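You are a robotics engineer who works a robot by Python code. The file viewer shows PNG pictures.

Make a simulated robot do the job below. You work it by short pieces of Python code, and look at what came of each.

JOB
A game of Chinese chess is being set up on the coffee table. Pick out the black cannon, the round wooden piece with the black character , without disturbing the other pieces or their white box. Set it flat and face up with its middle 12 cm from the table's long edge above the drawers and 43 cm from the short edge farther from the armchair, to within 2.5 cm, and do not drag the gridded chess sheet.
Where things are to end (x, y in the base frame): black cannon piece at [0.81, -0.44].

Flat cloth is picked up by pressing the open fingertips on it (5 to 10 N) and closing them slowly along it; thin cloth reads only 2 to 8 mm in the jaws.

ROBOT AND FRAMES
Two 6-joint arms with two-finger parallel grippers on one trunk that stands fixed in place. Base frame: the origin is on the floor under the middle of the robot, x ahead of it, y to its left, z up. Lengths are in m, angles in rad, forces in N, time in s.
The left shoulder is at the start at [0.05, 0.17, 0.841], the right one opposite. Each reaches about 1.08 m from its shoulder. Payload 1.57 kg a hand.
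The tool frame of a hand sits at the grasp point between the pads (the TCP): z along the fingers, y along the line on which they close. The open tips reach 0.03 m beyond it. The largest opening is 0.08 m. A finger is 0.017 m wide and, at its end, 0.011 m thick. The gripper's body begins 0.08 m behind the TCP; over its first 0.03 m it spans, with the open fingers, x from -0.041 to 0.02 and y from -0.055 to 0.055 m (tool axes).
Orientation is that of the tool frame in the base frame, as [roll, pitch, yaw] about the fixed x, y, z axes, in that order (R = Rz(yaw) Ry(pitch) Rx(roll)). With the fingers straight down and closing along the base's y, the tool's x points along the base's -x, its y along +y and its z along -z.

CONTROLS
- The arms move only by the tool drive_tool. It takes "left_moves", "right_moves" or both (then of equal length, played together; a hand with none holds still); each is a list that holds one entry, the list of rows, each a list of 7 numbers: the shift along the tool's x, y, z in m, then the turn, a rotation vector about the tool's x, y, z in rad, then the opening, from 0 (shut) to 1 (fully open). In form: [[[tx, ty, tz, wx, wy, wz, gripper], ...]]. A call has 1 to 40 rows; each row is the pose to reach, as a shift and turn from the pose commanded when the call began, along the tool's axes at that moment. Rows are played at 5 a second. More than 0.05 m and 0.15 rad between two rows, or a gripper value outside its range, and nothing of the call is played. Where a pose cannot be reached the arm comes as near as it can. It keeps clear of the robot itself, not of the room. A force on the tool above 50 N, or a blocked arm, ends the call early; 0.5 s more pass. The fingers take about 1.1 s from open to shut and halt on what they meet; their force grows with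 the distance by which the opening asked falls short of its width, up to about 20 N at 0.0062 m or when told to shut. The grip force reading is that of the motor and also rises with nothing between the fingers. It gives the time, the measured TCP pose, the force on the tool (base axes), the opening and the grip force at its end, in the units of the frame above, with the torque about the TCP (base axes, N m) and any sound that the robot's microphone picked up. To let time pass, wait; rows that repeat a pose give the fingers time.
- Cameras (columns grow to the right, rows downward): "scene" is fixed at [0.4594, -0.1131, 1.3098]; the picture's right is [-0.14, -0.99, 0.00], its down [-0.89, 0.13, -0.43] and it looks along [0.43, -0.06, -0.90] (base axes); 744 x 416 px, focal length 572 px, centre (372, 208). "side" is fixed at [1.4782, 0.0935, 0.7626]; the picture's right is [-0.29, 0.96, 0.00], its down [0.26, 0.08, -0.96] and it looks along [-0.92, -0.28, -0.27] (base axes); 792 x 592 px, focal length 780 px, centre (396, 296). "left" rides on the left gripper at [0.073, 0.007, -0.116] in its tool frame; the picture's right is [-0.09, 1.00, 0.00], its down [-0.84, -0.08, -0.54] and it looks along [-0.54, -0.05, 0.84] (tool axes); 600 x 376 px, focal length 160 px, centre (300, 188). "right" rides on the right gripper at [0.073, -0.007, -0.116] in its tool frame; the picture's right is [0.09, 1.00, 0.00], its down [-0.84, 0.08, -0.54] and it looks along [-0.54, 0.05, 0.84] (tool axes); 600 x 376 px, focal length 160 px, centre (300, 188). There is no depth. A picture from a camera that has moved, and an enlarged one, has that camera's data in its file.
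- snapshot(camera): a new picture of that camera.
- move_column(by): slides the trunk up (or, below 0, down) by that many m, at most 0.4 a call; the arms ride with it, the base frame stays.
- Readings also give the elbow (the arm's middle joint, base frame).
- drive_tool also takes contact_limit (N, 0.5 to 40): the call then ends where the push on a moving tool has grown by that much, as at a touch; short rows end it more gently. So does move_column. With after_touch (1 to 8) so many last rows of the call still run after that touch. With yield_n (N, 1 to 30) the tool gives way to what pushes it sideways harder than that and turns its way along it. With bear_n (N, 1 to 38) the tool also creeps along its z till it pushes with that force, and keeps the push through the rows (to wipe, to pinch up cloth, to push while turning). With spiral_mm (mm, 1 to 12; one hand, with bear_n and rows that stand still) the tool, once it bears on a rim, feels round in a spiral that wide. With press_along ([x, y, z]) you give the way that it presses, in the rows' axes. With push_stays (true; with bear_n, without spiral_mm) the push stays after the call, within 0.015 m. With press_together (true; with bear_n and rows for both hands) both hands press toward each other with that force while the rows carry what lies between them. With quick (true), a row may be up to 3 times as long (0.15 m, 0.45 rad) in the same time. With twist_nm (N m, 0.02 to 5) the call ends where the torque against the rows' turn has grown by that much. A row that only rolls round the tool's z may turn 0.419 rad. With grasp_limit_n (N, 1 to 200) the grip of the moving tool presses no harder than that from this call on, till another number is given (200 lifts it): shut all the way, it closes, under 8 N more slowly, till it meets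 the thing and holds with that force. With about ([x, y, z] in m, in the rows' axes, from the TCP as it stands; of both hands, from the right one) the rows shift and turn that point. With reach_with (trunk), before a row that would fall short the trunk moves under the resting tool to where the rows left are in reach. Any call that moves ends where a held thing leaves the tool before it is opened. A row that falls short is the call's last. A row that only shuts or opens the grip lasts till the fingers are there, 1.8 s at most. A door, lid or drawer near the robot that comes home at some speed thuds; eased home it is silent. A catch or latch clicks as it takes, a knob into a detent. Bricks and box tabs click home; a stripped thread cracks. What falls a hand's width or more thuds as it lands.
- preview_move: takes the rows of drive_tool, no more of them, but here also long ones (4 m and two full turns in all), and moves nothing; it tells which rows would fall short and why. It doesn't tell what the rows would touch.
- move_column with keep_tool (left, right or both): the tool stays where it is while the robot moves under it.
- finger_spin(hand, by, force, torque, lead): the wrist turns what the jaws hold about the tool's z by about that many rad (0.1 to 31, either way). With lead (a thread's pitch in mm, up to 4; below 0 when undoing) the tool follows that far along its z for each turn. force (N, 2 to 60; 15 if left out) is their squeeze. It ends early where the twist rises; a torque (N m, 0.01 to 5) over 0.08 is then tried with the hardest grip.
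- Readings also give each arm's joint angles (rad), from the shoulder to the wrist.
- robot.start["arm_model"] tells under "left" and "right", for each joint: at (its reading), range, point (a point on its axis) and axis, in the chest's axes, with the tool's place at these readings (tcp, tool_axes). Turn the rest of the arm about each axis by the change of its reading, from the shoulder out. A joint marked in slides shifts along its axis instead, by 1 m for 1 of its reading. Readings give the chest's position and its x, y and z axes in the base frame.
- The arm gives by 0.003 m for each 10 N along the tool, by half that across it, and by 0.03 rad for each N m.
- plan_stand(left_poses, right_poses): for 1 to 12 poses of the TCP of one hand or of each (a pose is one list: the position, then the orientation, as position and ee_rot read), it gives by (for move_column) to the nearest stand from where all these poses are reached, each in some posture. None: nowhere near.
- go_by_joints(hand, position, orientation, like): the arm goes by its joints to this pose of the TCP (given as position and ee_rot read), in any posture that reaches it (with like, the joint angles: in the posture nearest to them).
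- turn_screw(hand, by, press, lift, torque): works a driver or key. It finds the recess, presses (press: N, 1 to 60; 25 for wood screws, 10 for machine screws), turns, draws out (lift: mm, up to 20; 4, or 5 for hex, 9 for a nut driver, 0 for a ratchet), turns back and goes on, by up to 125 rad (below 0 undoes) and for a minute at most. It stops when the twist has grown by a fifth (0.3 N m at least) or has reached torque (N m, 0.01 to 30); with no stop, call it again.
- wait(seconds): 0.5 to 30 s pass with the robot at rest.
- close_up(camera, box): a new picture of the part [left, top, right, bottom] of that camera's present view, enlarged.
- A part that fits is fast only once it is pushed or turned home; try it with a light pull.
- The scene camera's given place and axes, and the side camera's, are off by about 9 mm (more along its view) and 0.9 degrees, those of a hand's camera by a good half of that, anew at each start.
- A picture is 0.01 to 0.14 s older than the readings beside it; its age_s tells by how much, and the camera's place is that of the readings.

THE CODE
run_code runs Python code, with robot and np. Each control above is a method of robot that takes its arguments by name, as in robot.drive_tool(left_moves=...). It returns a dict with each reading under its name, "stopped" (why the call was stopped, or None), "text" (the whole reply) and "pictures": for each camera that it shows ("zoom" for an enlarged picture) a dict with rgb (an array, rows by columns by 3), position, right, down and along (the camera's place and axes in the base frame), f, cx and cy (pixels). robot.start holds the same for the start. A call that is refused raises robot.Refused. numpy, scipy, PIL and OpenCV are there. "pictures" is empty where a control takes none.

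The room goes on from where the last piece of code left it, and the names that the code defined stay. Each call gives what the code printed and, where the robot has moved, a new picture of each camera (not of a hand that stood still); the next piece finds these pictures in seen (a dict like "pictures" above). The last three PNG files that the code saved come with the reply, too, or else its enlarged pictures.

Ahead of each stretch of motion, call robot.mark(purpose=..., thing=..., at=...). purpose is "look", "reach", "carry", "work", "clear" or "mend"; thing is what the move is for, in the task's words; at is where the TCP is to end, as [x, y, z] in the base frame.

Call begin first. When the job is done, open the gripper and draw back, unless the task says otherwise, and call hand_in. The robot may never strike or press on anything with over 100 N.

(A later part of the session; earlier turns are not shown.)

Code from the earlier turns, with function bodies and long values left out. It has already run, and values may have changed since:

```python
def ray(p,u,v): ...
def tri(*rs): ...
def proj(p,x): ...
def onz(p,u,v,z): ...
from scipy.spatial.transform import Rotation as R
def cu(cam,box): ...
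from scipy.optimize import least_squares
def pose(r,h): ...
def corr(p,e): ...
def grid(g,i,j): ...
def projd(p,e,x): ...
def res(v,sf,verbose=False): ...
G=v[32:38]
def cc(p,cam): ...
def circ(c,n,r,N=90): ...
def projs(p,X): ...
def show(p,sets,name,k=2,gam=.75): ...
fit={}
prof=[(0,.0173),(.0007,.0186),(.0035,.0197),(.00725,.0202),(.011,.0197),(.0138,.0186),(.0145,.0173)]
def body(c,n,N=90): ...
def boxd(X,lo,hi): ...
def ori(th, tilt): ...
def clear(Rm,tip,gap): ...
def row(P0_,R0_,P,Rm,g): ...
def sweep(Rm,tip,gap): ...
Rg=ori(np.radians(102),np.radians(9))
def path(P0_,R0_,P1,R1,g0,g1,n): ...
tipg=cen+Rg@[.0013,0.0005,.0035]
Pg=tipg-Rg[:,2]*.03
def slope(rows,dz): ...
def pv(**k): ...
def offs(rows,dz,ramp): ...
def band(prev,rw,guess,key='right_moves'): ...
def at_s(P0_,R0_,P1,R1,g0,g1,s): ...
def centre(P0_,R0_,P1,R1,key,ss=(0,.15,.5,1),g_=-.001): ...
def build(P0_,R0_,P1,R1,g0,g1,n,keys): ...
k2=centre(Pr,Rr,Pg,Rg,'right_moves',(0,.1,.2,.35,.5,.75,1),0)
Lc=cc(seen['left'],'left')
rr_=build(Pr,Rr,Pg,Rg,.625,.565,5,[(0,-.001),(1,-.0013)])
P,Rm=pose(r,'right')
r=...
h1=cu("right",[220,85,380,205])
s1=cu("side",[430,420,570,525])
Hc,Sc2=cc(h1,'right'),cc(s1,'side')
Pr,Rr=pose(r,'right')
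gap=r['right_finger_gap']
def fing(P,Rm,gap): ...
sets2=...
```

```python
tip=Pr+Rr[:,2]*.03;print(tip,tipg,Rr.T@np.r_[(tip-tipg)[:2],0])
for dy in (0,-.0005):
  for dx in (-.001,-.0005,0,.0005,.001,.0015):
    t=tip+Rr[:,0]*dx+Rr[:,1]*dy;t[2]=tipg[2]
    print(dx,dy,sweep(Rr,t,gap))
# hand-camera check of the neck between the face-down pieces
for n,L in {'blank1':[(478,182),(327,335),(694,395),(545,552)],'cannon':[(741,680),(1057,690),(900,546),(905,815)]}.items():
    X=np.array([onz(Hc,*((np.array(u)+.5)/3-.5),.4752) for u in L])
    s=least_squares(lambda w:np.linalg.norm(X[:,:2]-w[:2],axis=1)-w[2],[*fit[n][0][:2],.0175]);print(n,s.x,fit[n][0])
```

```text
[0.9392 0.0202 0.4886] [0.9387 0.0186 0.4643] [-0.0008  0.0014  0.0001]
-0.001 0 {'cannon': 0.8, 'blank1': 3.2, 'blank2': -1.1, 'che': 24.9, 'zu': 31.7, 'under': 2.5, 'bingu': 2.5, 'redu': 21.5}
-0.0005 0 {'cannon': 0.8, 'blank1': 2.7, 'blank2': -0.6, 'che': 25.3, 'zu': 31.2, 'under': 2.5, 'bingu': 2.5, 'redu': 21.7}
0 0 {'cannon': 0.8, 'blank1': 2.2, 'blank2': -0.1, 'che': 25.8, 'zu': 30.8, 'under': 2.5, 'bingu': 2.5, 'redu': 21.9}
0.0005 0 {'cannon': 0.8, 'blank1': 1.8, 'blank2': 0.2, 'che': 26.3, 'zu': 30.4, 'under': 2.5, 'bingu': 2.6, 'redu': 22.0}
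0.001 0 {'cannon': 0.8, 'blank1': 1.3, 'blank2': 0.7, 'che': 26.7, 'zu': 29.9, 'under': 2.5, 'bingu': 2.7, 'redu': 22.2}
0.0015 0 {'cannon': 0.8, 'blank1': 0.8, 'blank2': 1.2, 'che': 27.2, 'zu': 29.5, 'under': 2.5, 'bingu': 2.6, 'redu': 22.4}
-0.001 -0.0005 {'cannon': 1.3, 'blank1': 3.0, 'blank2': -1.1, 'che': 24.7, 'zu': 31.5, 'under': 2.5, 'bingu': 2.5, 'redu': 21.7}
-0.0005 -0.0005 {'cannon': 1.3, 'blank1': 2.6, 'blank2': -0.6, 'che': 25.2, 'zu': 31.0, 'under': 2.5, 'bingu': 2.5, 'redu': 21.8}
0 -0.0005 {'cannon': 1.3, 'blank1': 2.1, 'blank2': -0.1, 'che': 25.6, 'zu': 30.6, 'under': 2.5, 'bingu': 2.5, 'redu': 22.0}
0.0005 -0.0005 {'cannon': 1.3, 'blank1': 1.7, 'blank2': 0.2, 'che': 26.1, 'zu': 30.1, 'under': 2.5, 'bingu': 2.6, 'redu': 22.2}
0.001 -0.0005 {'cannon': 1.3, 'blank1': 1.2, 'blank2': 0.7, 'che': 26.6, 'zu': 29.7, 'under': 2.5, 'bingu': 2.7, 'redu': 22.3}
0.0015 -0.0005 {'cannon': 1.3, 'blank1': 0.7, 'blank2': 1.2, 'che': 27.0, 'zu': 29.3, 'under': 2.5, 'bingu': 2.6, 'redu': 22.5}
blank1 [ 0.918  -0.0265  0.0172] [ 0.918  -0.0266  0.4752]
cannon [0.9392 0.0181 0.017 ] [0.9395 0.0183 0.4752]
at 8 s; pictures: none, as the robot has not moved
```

```python
rw=[.0012,-.0005,.0002,0,0,0,.565]
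print(band([],[.02,0,.003,0,0,0,.565],0),pv(right_moves=[[rw]]))
robot.mark(purpose="reach",thing="black cannon piece",at=[float(x) for x in Pg])
r=robot.drive_tool(right_moves=[[rw]]);print(r['text'])
Pr,Rr=pose(r,'right');gap=r['right_finger_gap'];tip=Pr+Rr[:,2]*.03
t=tip.copy();t[2]=tipg[2];print(tip,sweep(Rr,t,gap))
def look():
    global Hc,Sc2
    Hc,Sc2=cc(cu("right",[220,85,380,205]),'right'),cc(cu("side",[430,420,570,525]),'side')
    show(Hc,sets2+[(fing(Pr,Rr,gap),(255,128,0))],'o1.png',k=3);show(Sc2,sets2+[(fing(Pr,Rr,gap),(255,128,0))],'o2.png')
look()
```

```text
[0.003125, 0.008375] ok
time_s: 8.2
left_position: [0.6397, 0.1713, 0.516]
left_ee_rot: [3.141, -0.004, -3.141]
left_ft_force: [0.0, -0.2, 0.3]
left_wrist_torque: [0.0, 0.01, -0.04]
left_finger_gap: 0.0803
left_gripper_force: 0.0
left_joint angles: [0.0, 0.0, 0.082, 0.106, 0.0, -1.571, 0.0]
left_elbow: [0.5392, 0.17, 0.7369]
right_position: [0.9333, 0.0177, 0.5187]
right_ee_rot: [-3.14, 0.152, -2.928]
right_ft_force: [-0.5, 0.0, -0.7]
right_wrist_torque: [0.0, 0.03, 0.0]
right_finger_gap: 0.0458
right_gripper_force: 0.2
right_joint angles: [-0.209, 0.0, 0.236, 0.234, 0.0, -1.417, 0.0]
right_elbow: [0.8045, -0.007, 0.7368]
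right joints allow a turn about the tool's z of: [2.967, -2.967]
trunk travel left (down, up): [-0.242, 0.728]
chest position: [0.002, 0.0002, 0.7357]
chest axes: [[1.0, 0.0, -0.0009], [0.0, 1.0, -0.0002], [0.0009, 0.0002, 1.0]]
[0.9377 0.0186 0.489 ] {'cannon': 2.0, 'blank1': 0.4, 'blank2': 1.5, 'che': 27.1, 'zu': 28.7, 'under': 2.5, 'bingu': 2.6, 'redu': 22.9}
at 8 s; pictures: scene, side, o1.png, o2.png
```

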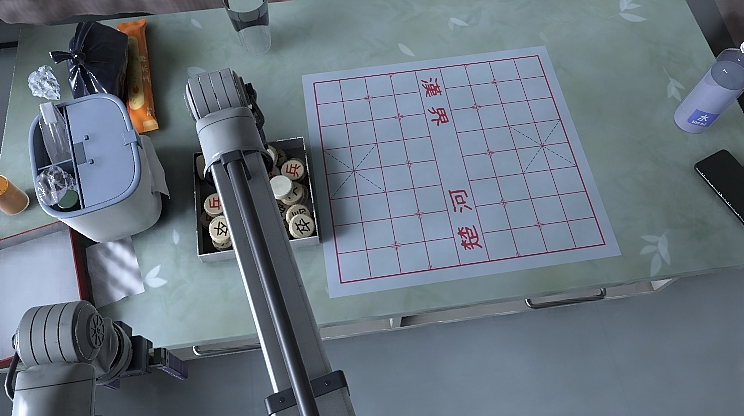

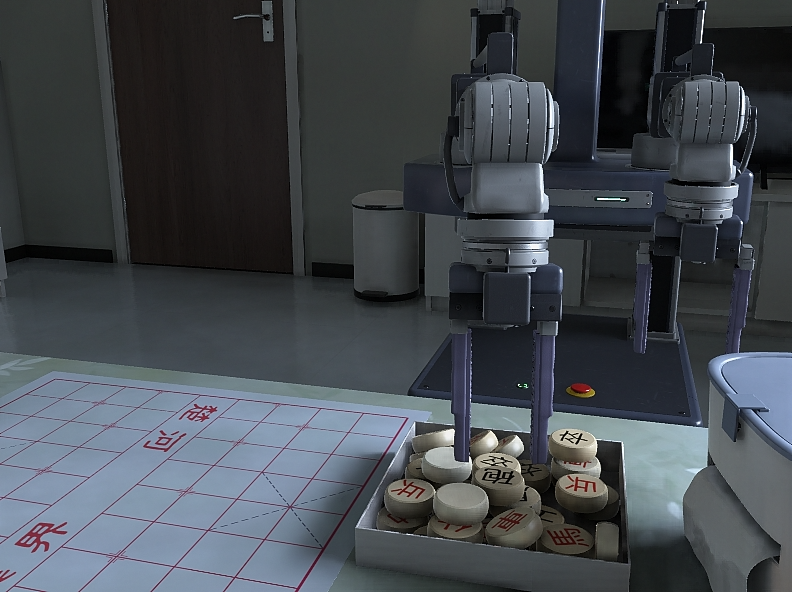

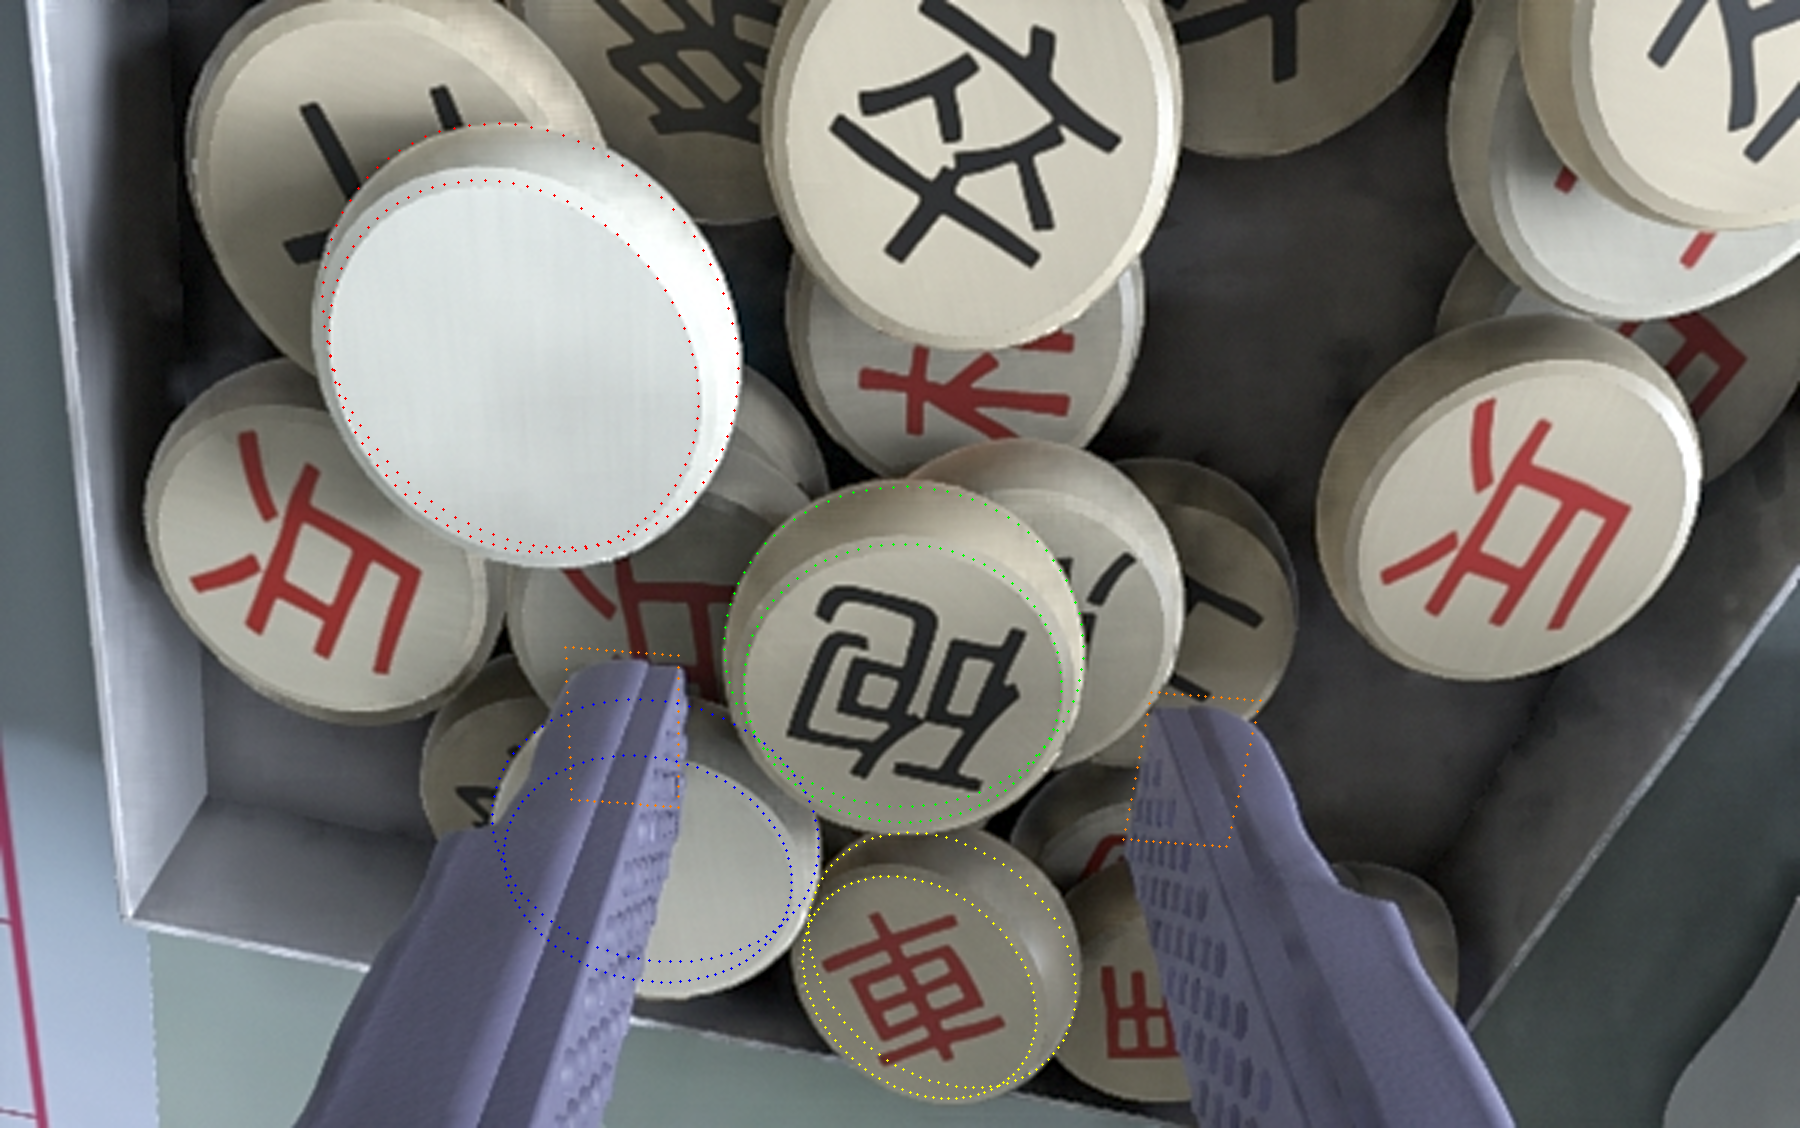

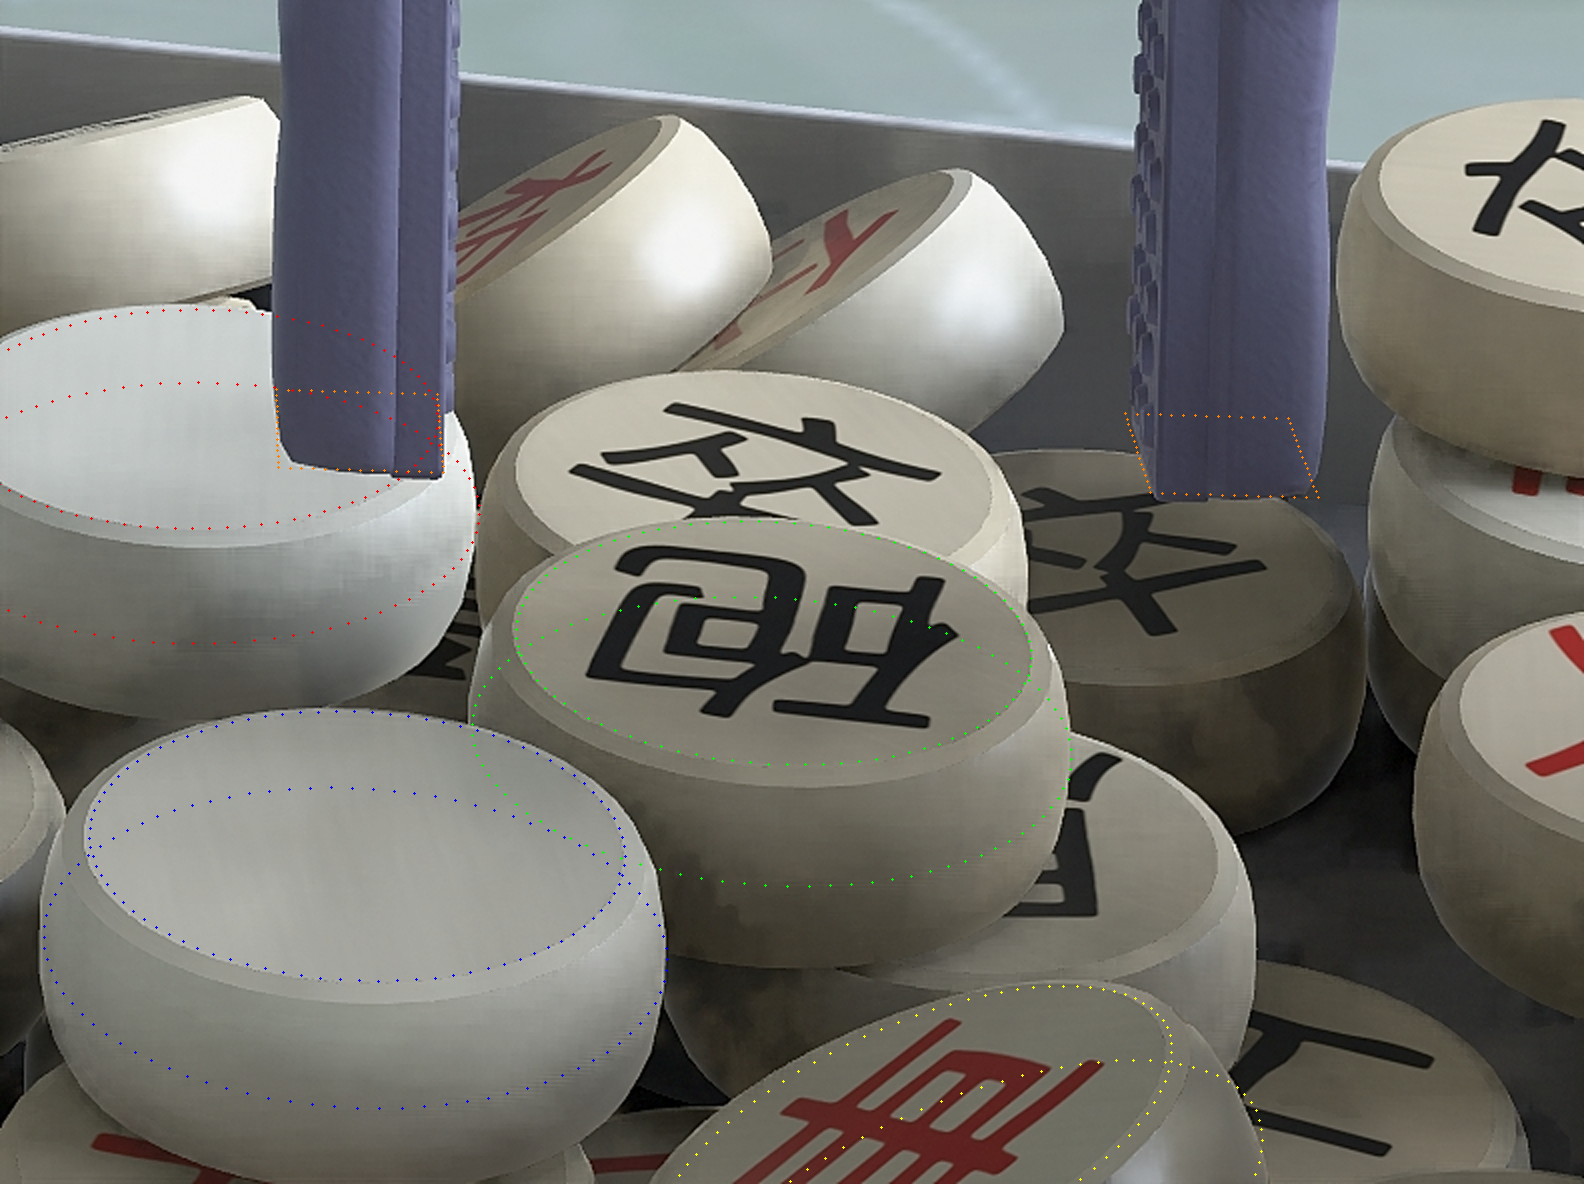

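```python
robot.mark(purpose="reach",thing="black cannon piece",at=[float(x) for x in Pg])
r=robot.move_column(by=-.0243,contact_limit=3);print(r['text'])
Pr,Rr=pose(r,'right');gap=r['right_finger_gap'];tip=Pr+Rr[:,2]*.03;print(tip)
look()
```

```text
time_s: 10.4
left_position: [0.6397, 0.1701, 0.4924]
left_ee_rot: [3.141, -0.004, -3.141]
left_ft_force: [1.0, 0.8, -0.1]
left_wrist_torque: [-0.03, 0.01, 0.03]
left_finger_gap: 0.0803
left_gripper_force: 0.1
left_joint angles: [0.0, 0.0, 0.082, 0.106, 0.0, -1.571, 0.0]
left_elbow: [0.5397, 0.17, 0.7123]
right_position: [0.9338, 0.0179, 0.4935]
right_ee_rot: [-3.14, 0.154, -2.934]
right_ft_force: [-0.1, 0.3, 0.7]
right_wrist_torque: [0.01, -0.06, 0.02]
right_finger_gap: 0.0458
right_gripper_force: 0.1
right_joint angles: [-0.211, 0.0, 0.236, 0.234, 0.0, -1.417, 0.0]
right_elbow: [0.8007, -0.0106, 0.7133]
trunk travel left (down, up): [-0.218, 0.752]
chest position: [-0.0001, 0.0014, 0.7134]
chest axes: [[1.0, 0.0, -0.0009], [0.0, 1.0, -0.0003], [0.0009, 0.0003, 1.0]]
[0.9383 0.0188 0.4639]
at 10 s; pictures: scene, right, left, side, o1.png, o2.png
```

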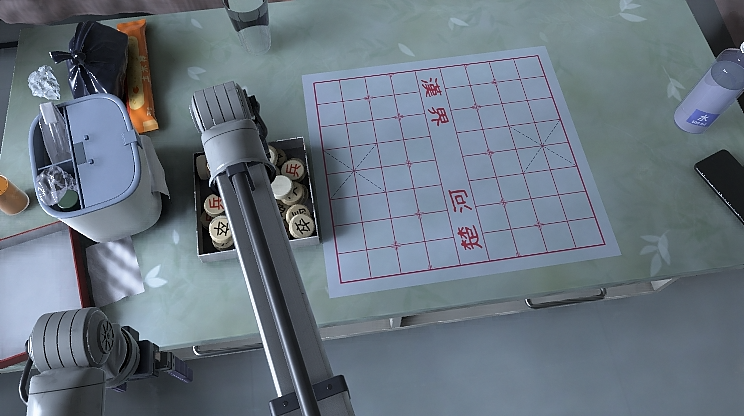

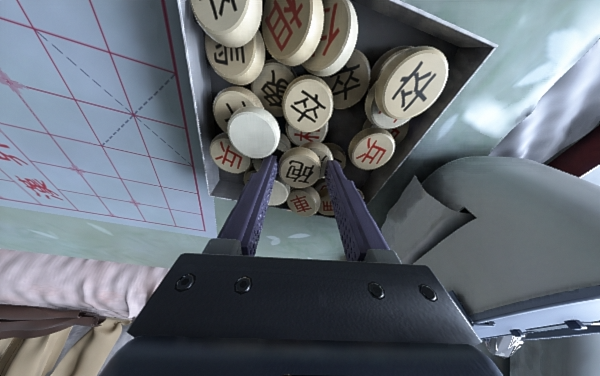

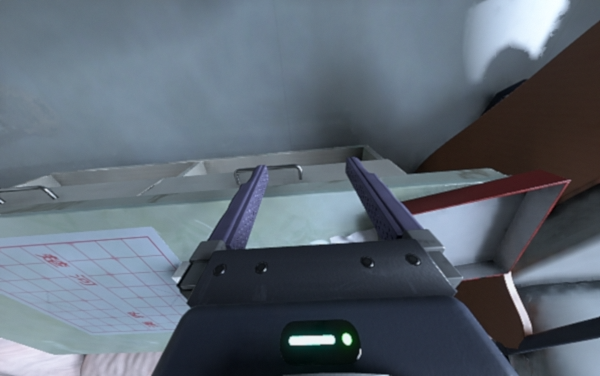

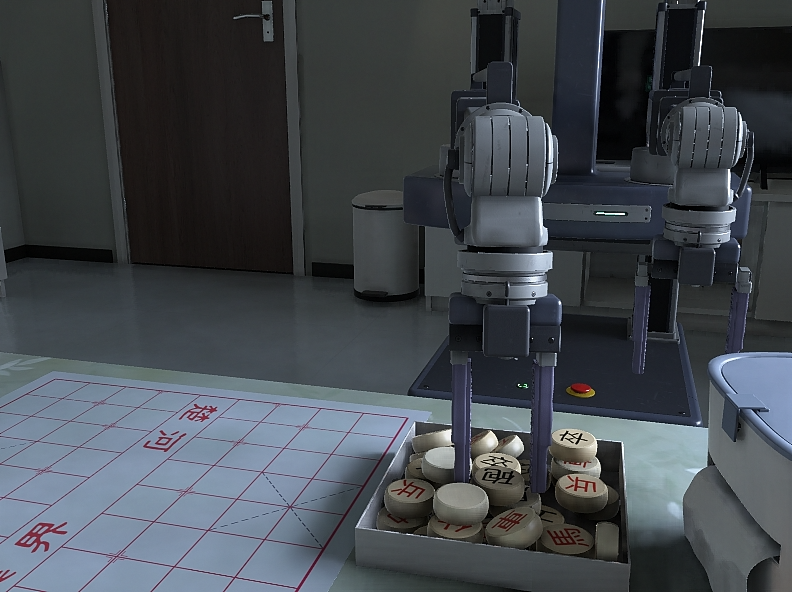

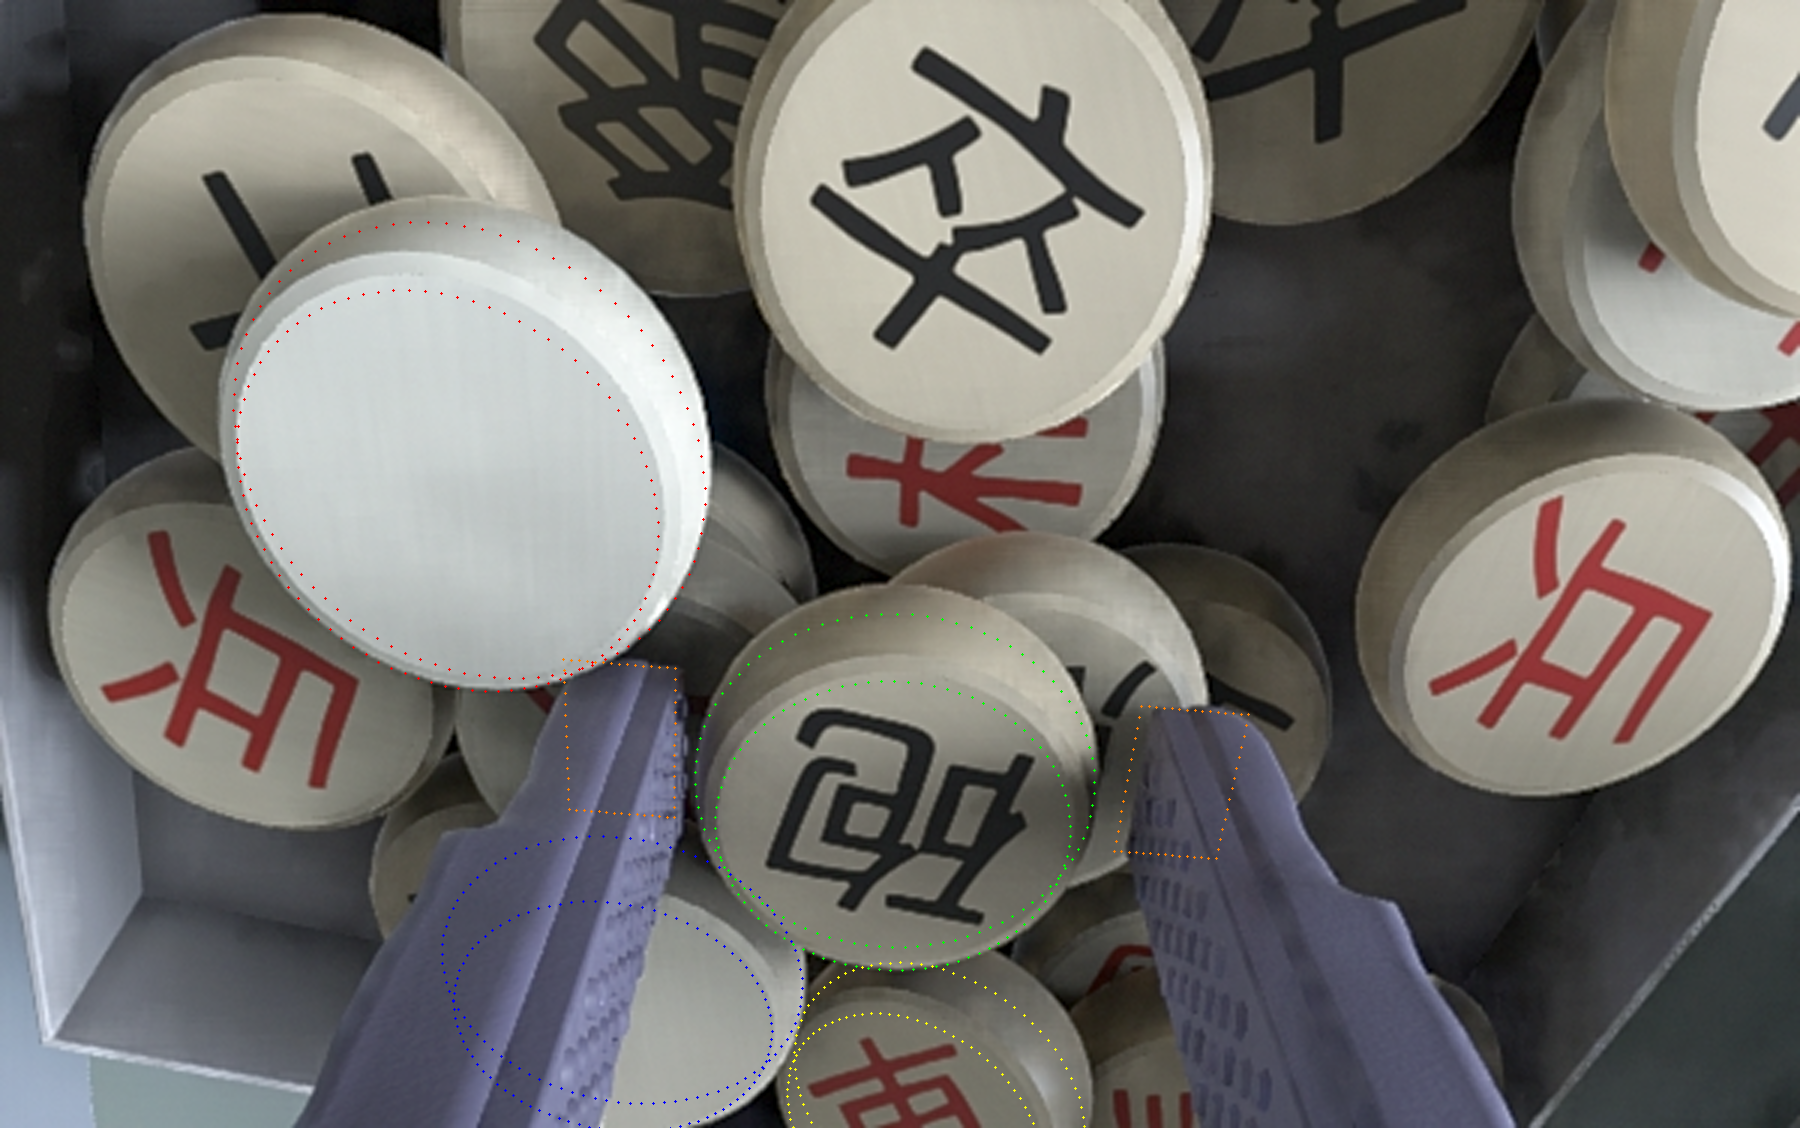

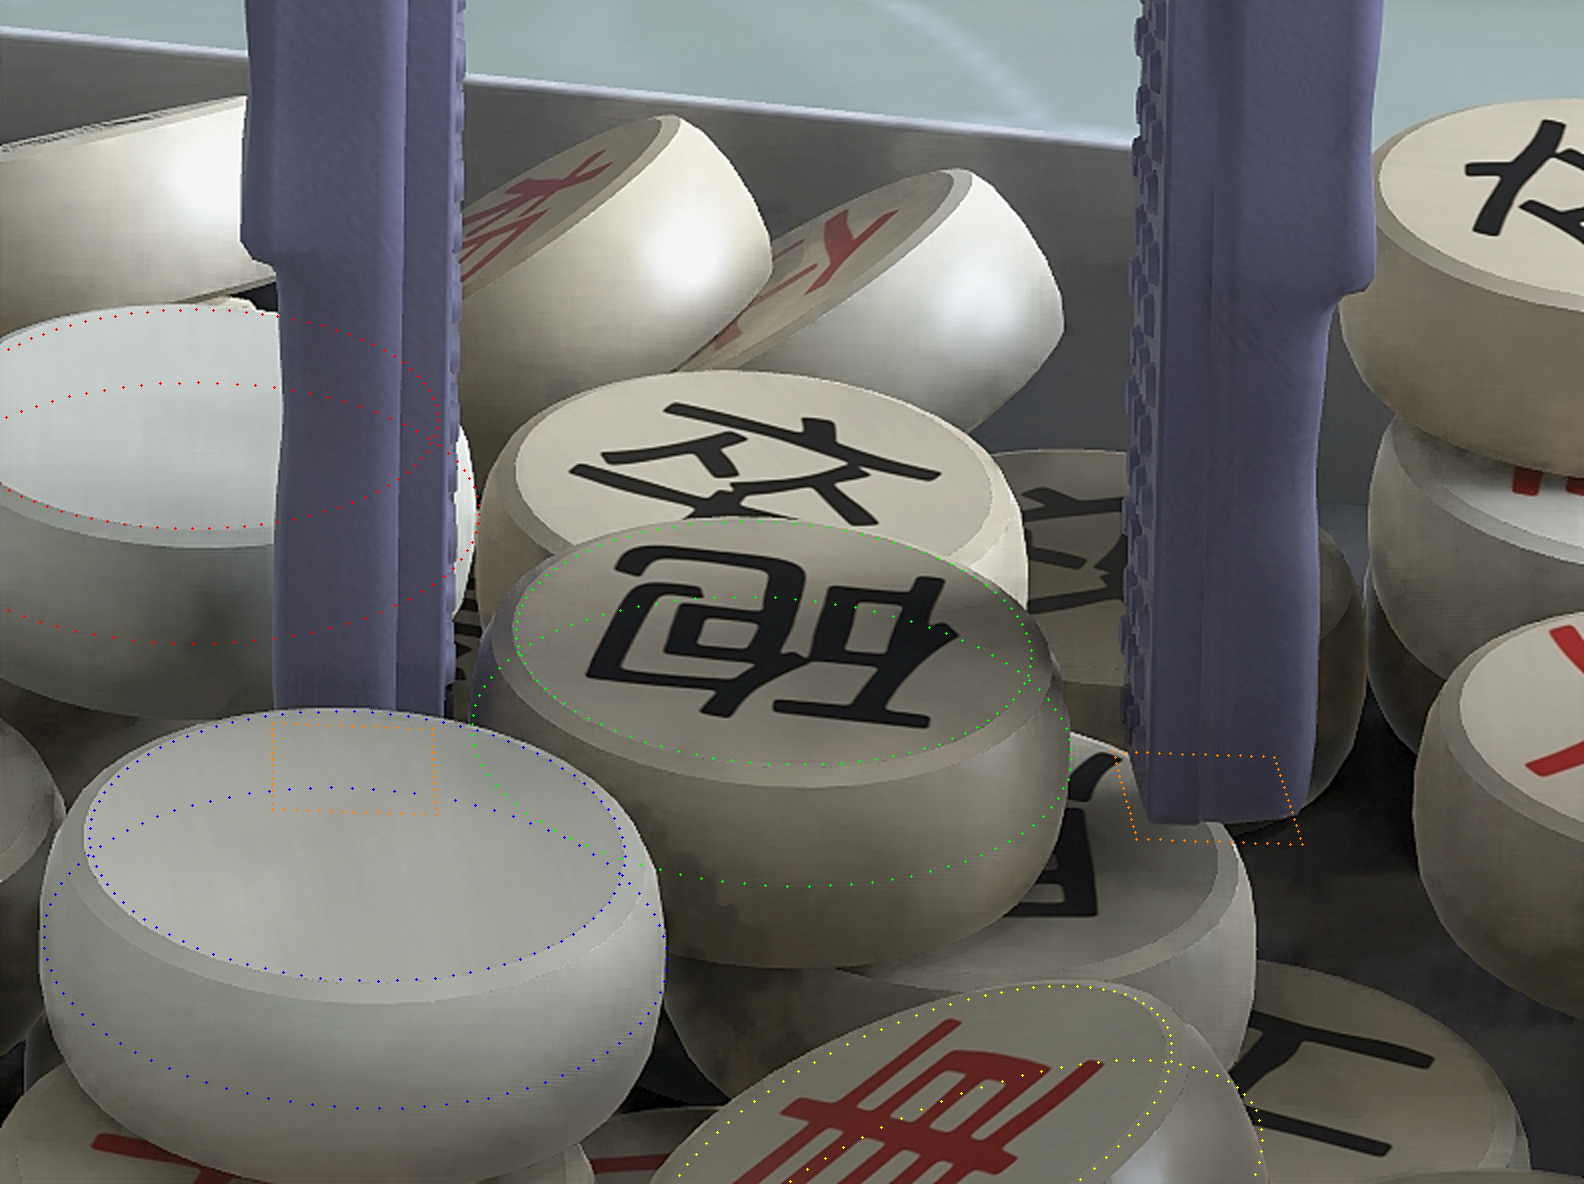

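```python
robot.mark(purpose="reach",thing="black cannon piece",at=[float(x) for x in Pr])
r=robot.drive_tool(right_moves=[[[0,0,0,0,0,0,0]]],grasp_limit_n=7.5);print(r['text'])
Pgr,Rgr=pose(r,'right')
if .035<r['right_finger_gap']<.0425 and r['right_gripper_force']>4:
    robot.mark(purpose="carry",thing="black cannon piece",at=[float(Pgr[0]),float(Pgr[1]),float(Pgr[2]+.045)])
    r=robot.move_column(by=.045);print(r['text'])
Pr,Rr=pose(r,'right');gap=r['right_finger_gap']
look()
```

```text
time_s: 11.7
left_position: [0.6397, 0.1701, 0.4919]
left_ee_rot: [3.141, -0.004, -3.141]
left_ft_force: [-0.1, -0.2, -0.1]
left_mean force: [-0.09, 0.29, 0.01]
left_wrist_torque: [-0.02, -0.05, 0.01]
left_finger_gap: 0.0803
left_gripper_force: 0.1
left_joint angles: [0.0, 0.0, 0.082, 0.106, 0.0, -1.571, 0.0]
left_elbow: [0.5383, 0.17, 0.7132]
right_position: [0.9345, 0.0175, 0.4942]
right_ee_rot: [-3.141, 0.152, -2.933]
right_ft_force: [0.3, 0.4, 0.8]
right_mean force: [0.17, -0.09, -0.01]
right_wrist_torque: [-0.01, 0.01, 0.0]
right_finger_gap: 0.0399
right_gripper_force: 6.0
right_joint angles: [-0.211, 0.0, 0.236, 0.234, 0.0, -1.417, 0.0]
right_elbow: [0.8026, -0.0078, 0.7139]
right joints allow a turn about the tool's z of: [2.967, -2.967]
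trunk travel left (down, up): [-0.218, 0.752]
chest position: [0.0008, 0.0003, 0.7121]
chest axes: [[1.0, 0.0, -0.0008], [0.0, 1.0, -0.0003], [0.0008, 0.0003, 1.0]]
time_s: 12.8
left_position: [0.6404, 0.1693, 0.5361]
left_ee_rot: [3.141, -0.004, -3.141]
left_ft_force: [0.5, -0.2, 0.3]
left_wrist_torque: [0.0, 0.03, -0.01]
left_finger_gap: 0.0803
left_gripper_force: 0.1
left_joint angles: [0.0, 0.0, 0.082, 0.106, 0.0, -1.571, 0.0]
left_elbow: [0.5393, 0.1687, 0.7602]
right_position: [0.9341, 0.0182, 0.539]
right_ee_rot: [3.141, 0.153, -2.93]
right_ft_force: [-0.3, -0.7, -0.6]
right_wrist_torque: [-0.02, 0.0, -0.01]
right_finger_gap: 0.0399
right_gripper_force: 5.9
right_joint angles: [-0.211, 0.0, 0.236, 0.234, 0.0, -1.417, 0.0]
right_elbow: [0.8041, -0.0086, 0.7608]
trunk travel left (down, up): [-0.263, 0.707]
chest position: [0.0006, -0.0001, 0.7568]
chest axes: [[1.0, 0.0, -0.0009], [0.0, 1.0, -0.0003], [0.0009, 0.0003, 1.0]]
at 13 s; pictures: scene, right, left, side, o1.png, o2.png
```

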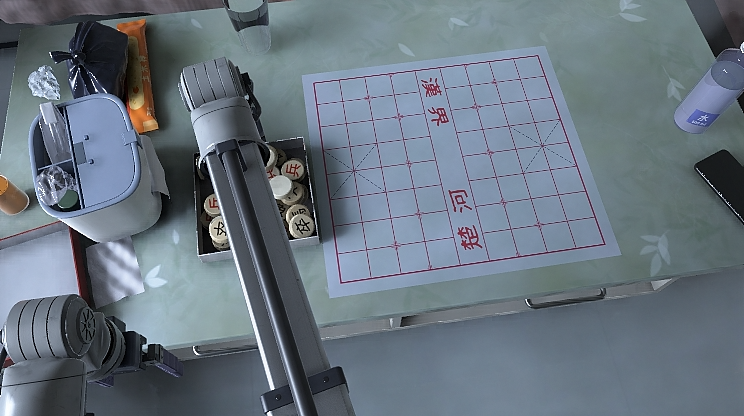

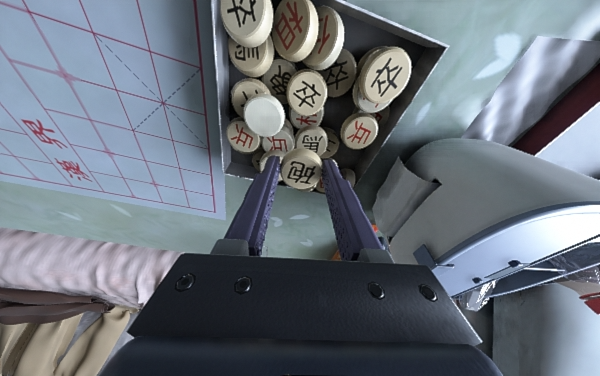

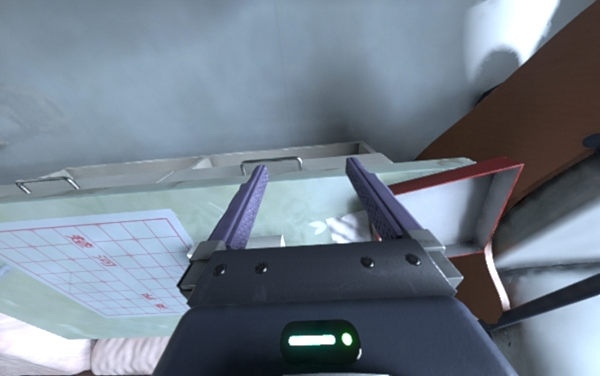

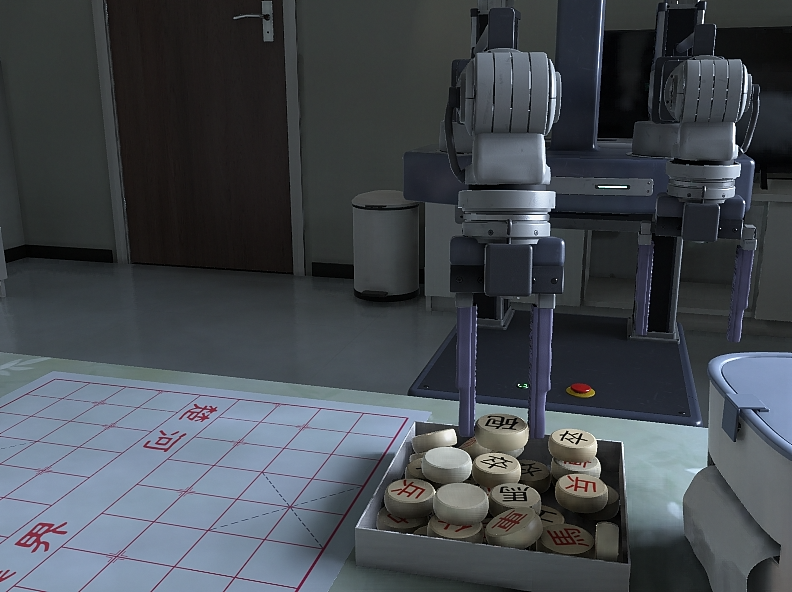

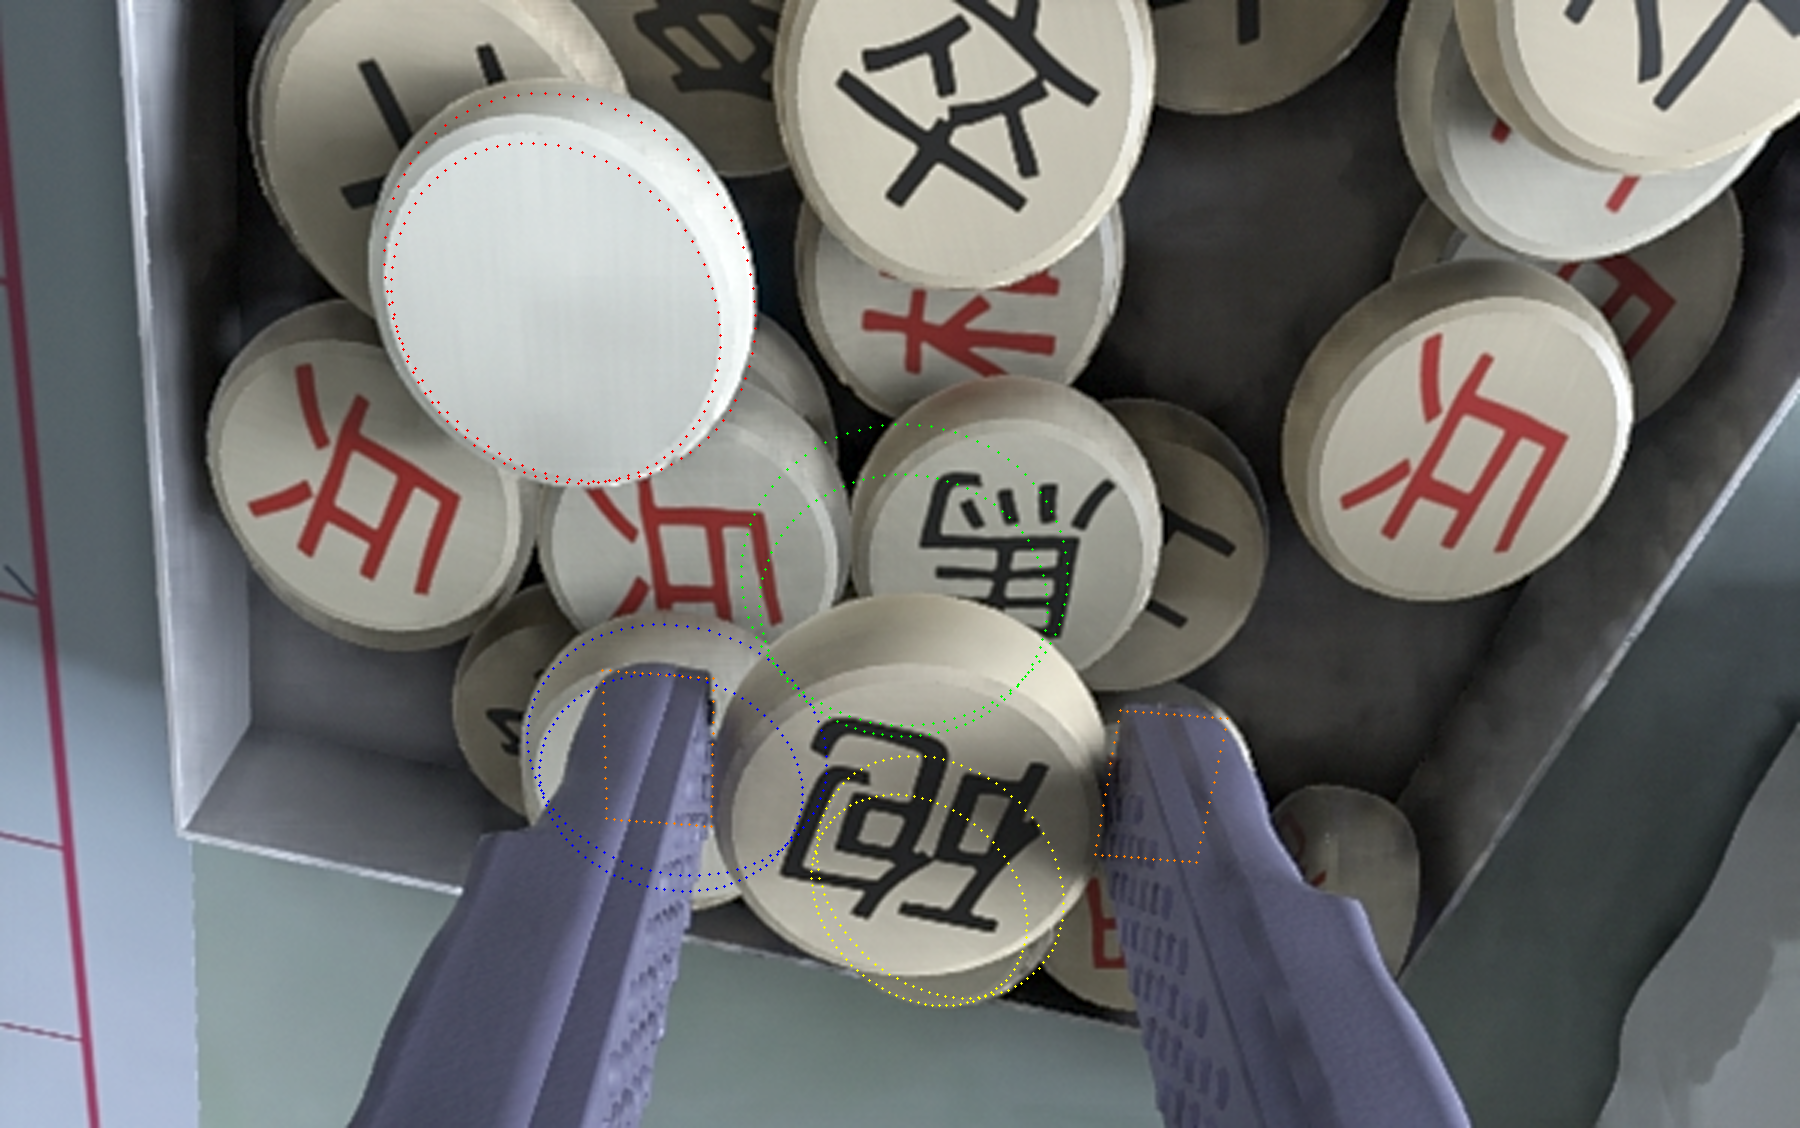

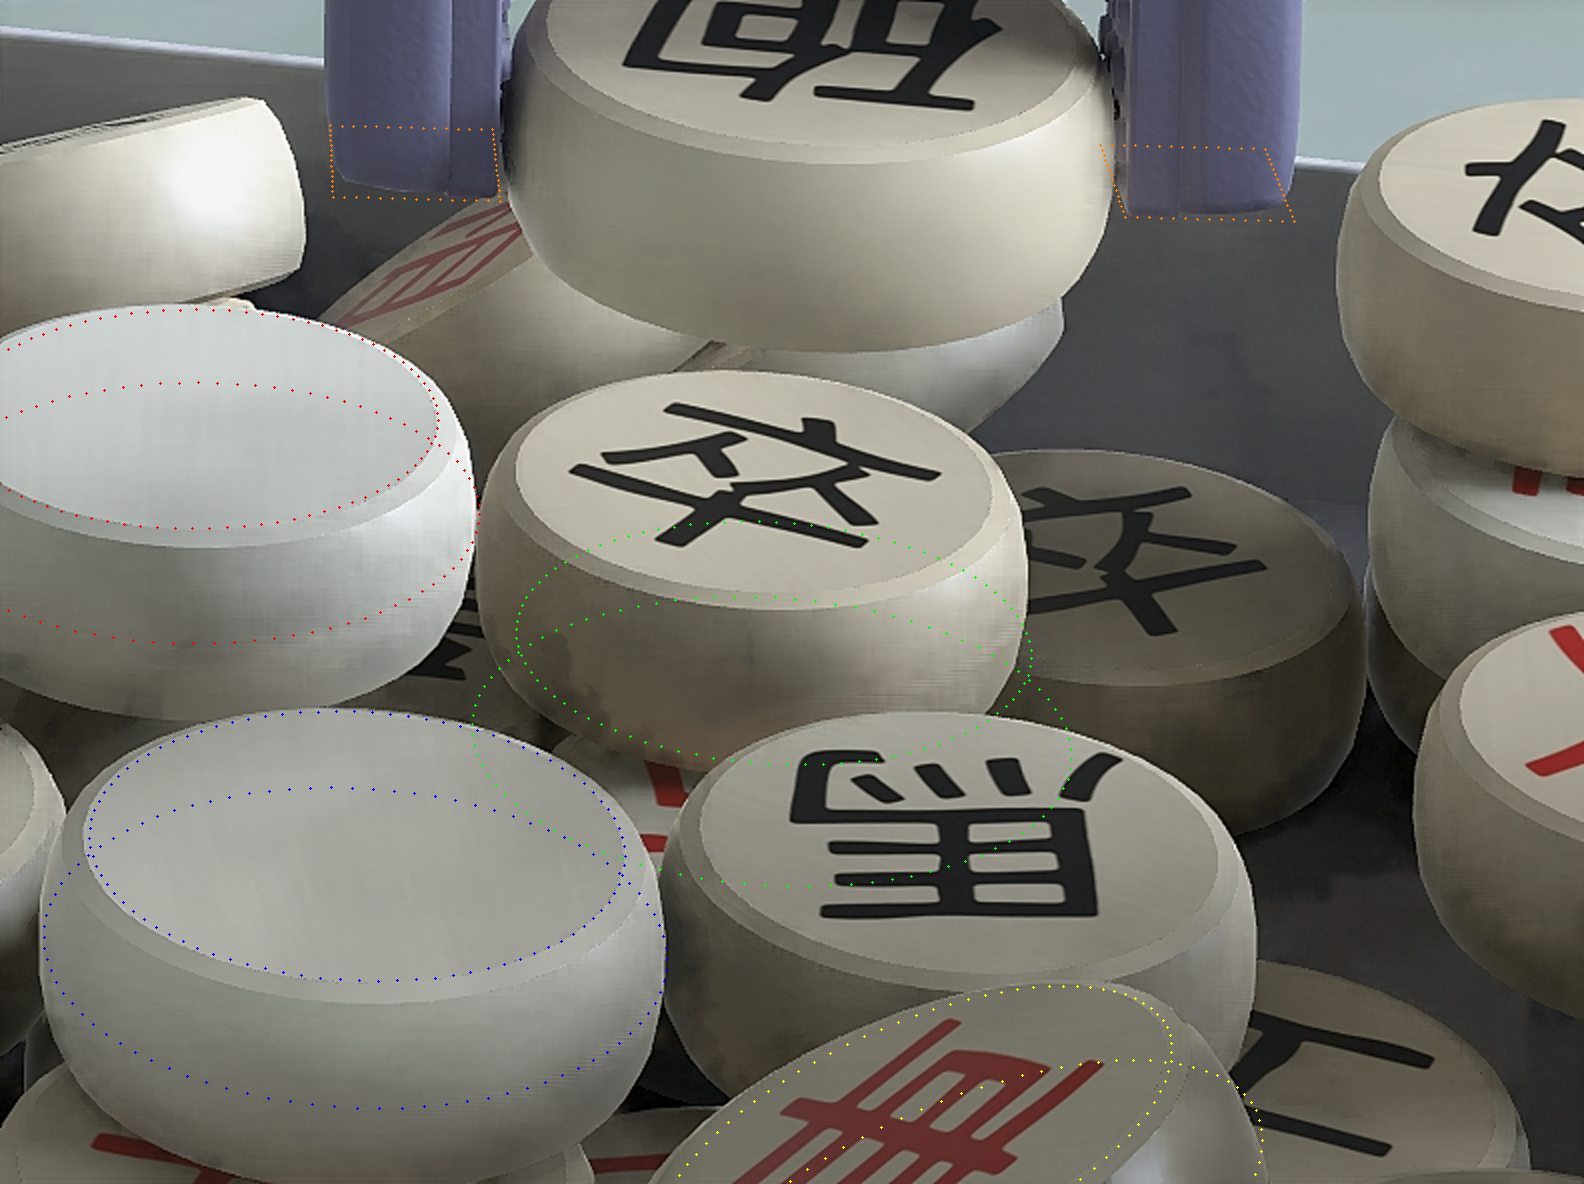

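```python
tgt=np.array([.809,-.439]);print(grid(G,7,1))
pc=np.array([.9393,.0194])           # piece centre now
sh=np.array([.0497,-.1703])
ang=lambda p:np.arctan2(*(p-sh)[::-1])
Rz=R.from_euler('z',ang(tgt)-ang(pc)).as_matrix()
Rt=Rz@Rr;Pt=np.r_[tgt,Pr[2]]+Rz@np.r_[Pr[:2]-pc,0]
like=[.34,0,.185,.182,0,-1.417,0]
zplace=.4943-(.4605-.4300)
print(Pt,R.from_matrix(Rt).as_euler('xyz'),zplace)
robot.mark(purpose="carry",thing="black cannon piece",at=[float(Pt[0]),float(Pt[1]),zplace])
done=False
for dz in (0,-.001,.001,-.002,.002):
    try:
        r=robot.go_by_joints(hand="right",position=[float(x) for x in Pt+[0,0,dz]],orientation=[float(x) for x in R.from_matrix(Rt).as_euler('xyz')],like=like);done=True;break
    except robot.Refused as e:print(dz,e)
if done:
    print(r['text']);Pr,Rr=pose(r,'right')
    if r['stopped'] is None and np.linalg.norm(Pr-Pt)<.008 and r['right_finger_gap']>.035:
        r=robot.move_column(by=float(zplace+.007-Pr[2]));print(r['text']);Pr,Rr=pose(r,'right')
    z1=cu("side",[35,335,175,440]);z2=cu("right",[220,105,380,225])
```

```text
[ 0.8077 -0.4385  0.4299]
[ 0.8039 -0.4373  0.539 ] [3.141 0.153 2.803] 0.4638
time_s: 15.8
left_position: [0.6403, 0.169, 0.5364]
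left_ee_rot: [3.141, -0.004, -3.141]
left_ft_force: [0.3, -0.1, -0.8]
left_wrist_torque: [0.0, 0.01, -0.03]
left_finger_gap: 0.0803
left_gripper_force: 0.0
left_joint angles: [0.0, 0.0, 0.082, 0.106, 0.0, -1.571, 0.0]
left_elbow: [0.5393, 0.1687, 0.7602]
right_position: [0.8047, -0.4375, 0.5385]
right_ee_rot: [-3.139, 0.156, 2.804]
right_ft_force: [-0.6, 0.0, 1.2]
right_wrist_torque: [-0.03, 0.02, 0.02]
right_finger_gap: 0.0399
right_gripper_force: 6.0
right_joint angles: [0.34, 0.0, 0.183, 0.182, -0.002, -1.414, -0.002]
right_elbow: [0.675, -0.3929, 0.7577]
trunk travel left (down, up): [-0.263, 0.707]
chest position: [0.0004, -0.0006, 0.7569]
chest axes: [[1.0, 0.0, -0.0007], [0.0, 1.0, 0.0004], [0.0007, -0.0004, 1.0]]
time_s: 17.2
left_position: [0.6403, 0.17, 0.47]
left_ee_rot: [3.141, -0.004, -3.141]
left_ft_force: [0.8, -0.5, -0.7]
left_wrist_torque: [-0.01, -0.01, -0.03]
left_finger_gap: 0.0803
left_gripper_force: 0.2
left_joint angles: [0.0, 0.0, 0.082, 0.106, 0.0, -1.571, 0.0]
left_elbow: [0.5422, 0.1705, 0.6923]
right_position: [0.8042, -0.437, 0.4721]
right_ee_rot: [3.141, 0.152, 2.804]
right_ft_force: [-0.5, -0.2, -0.3]
right_wrist_torque: [0.03, 0.0, 0.03]
right_finger_gap: 0.0399
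right_gripper_force: 5.7
right_joint angles: [0.342, 0.0, 0.185, 0.182, 0.002, -1.419, -0.005]
right_elbow: [0.6781, -0.3948, 0.6906]
trunk travel left (down, up): [-0.195, 0.775]
chest position: [0.0004, 0.0005, 0.6901]
chest axes: [[1.0, 0.0, -0.0007], [0.0, 1.0, 0.0004], [0.0007, -0.0004, 1.0]]
at 17 s; pictures: scene, right, left, side, 583_zoom.png, 584_zoom.png
```

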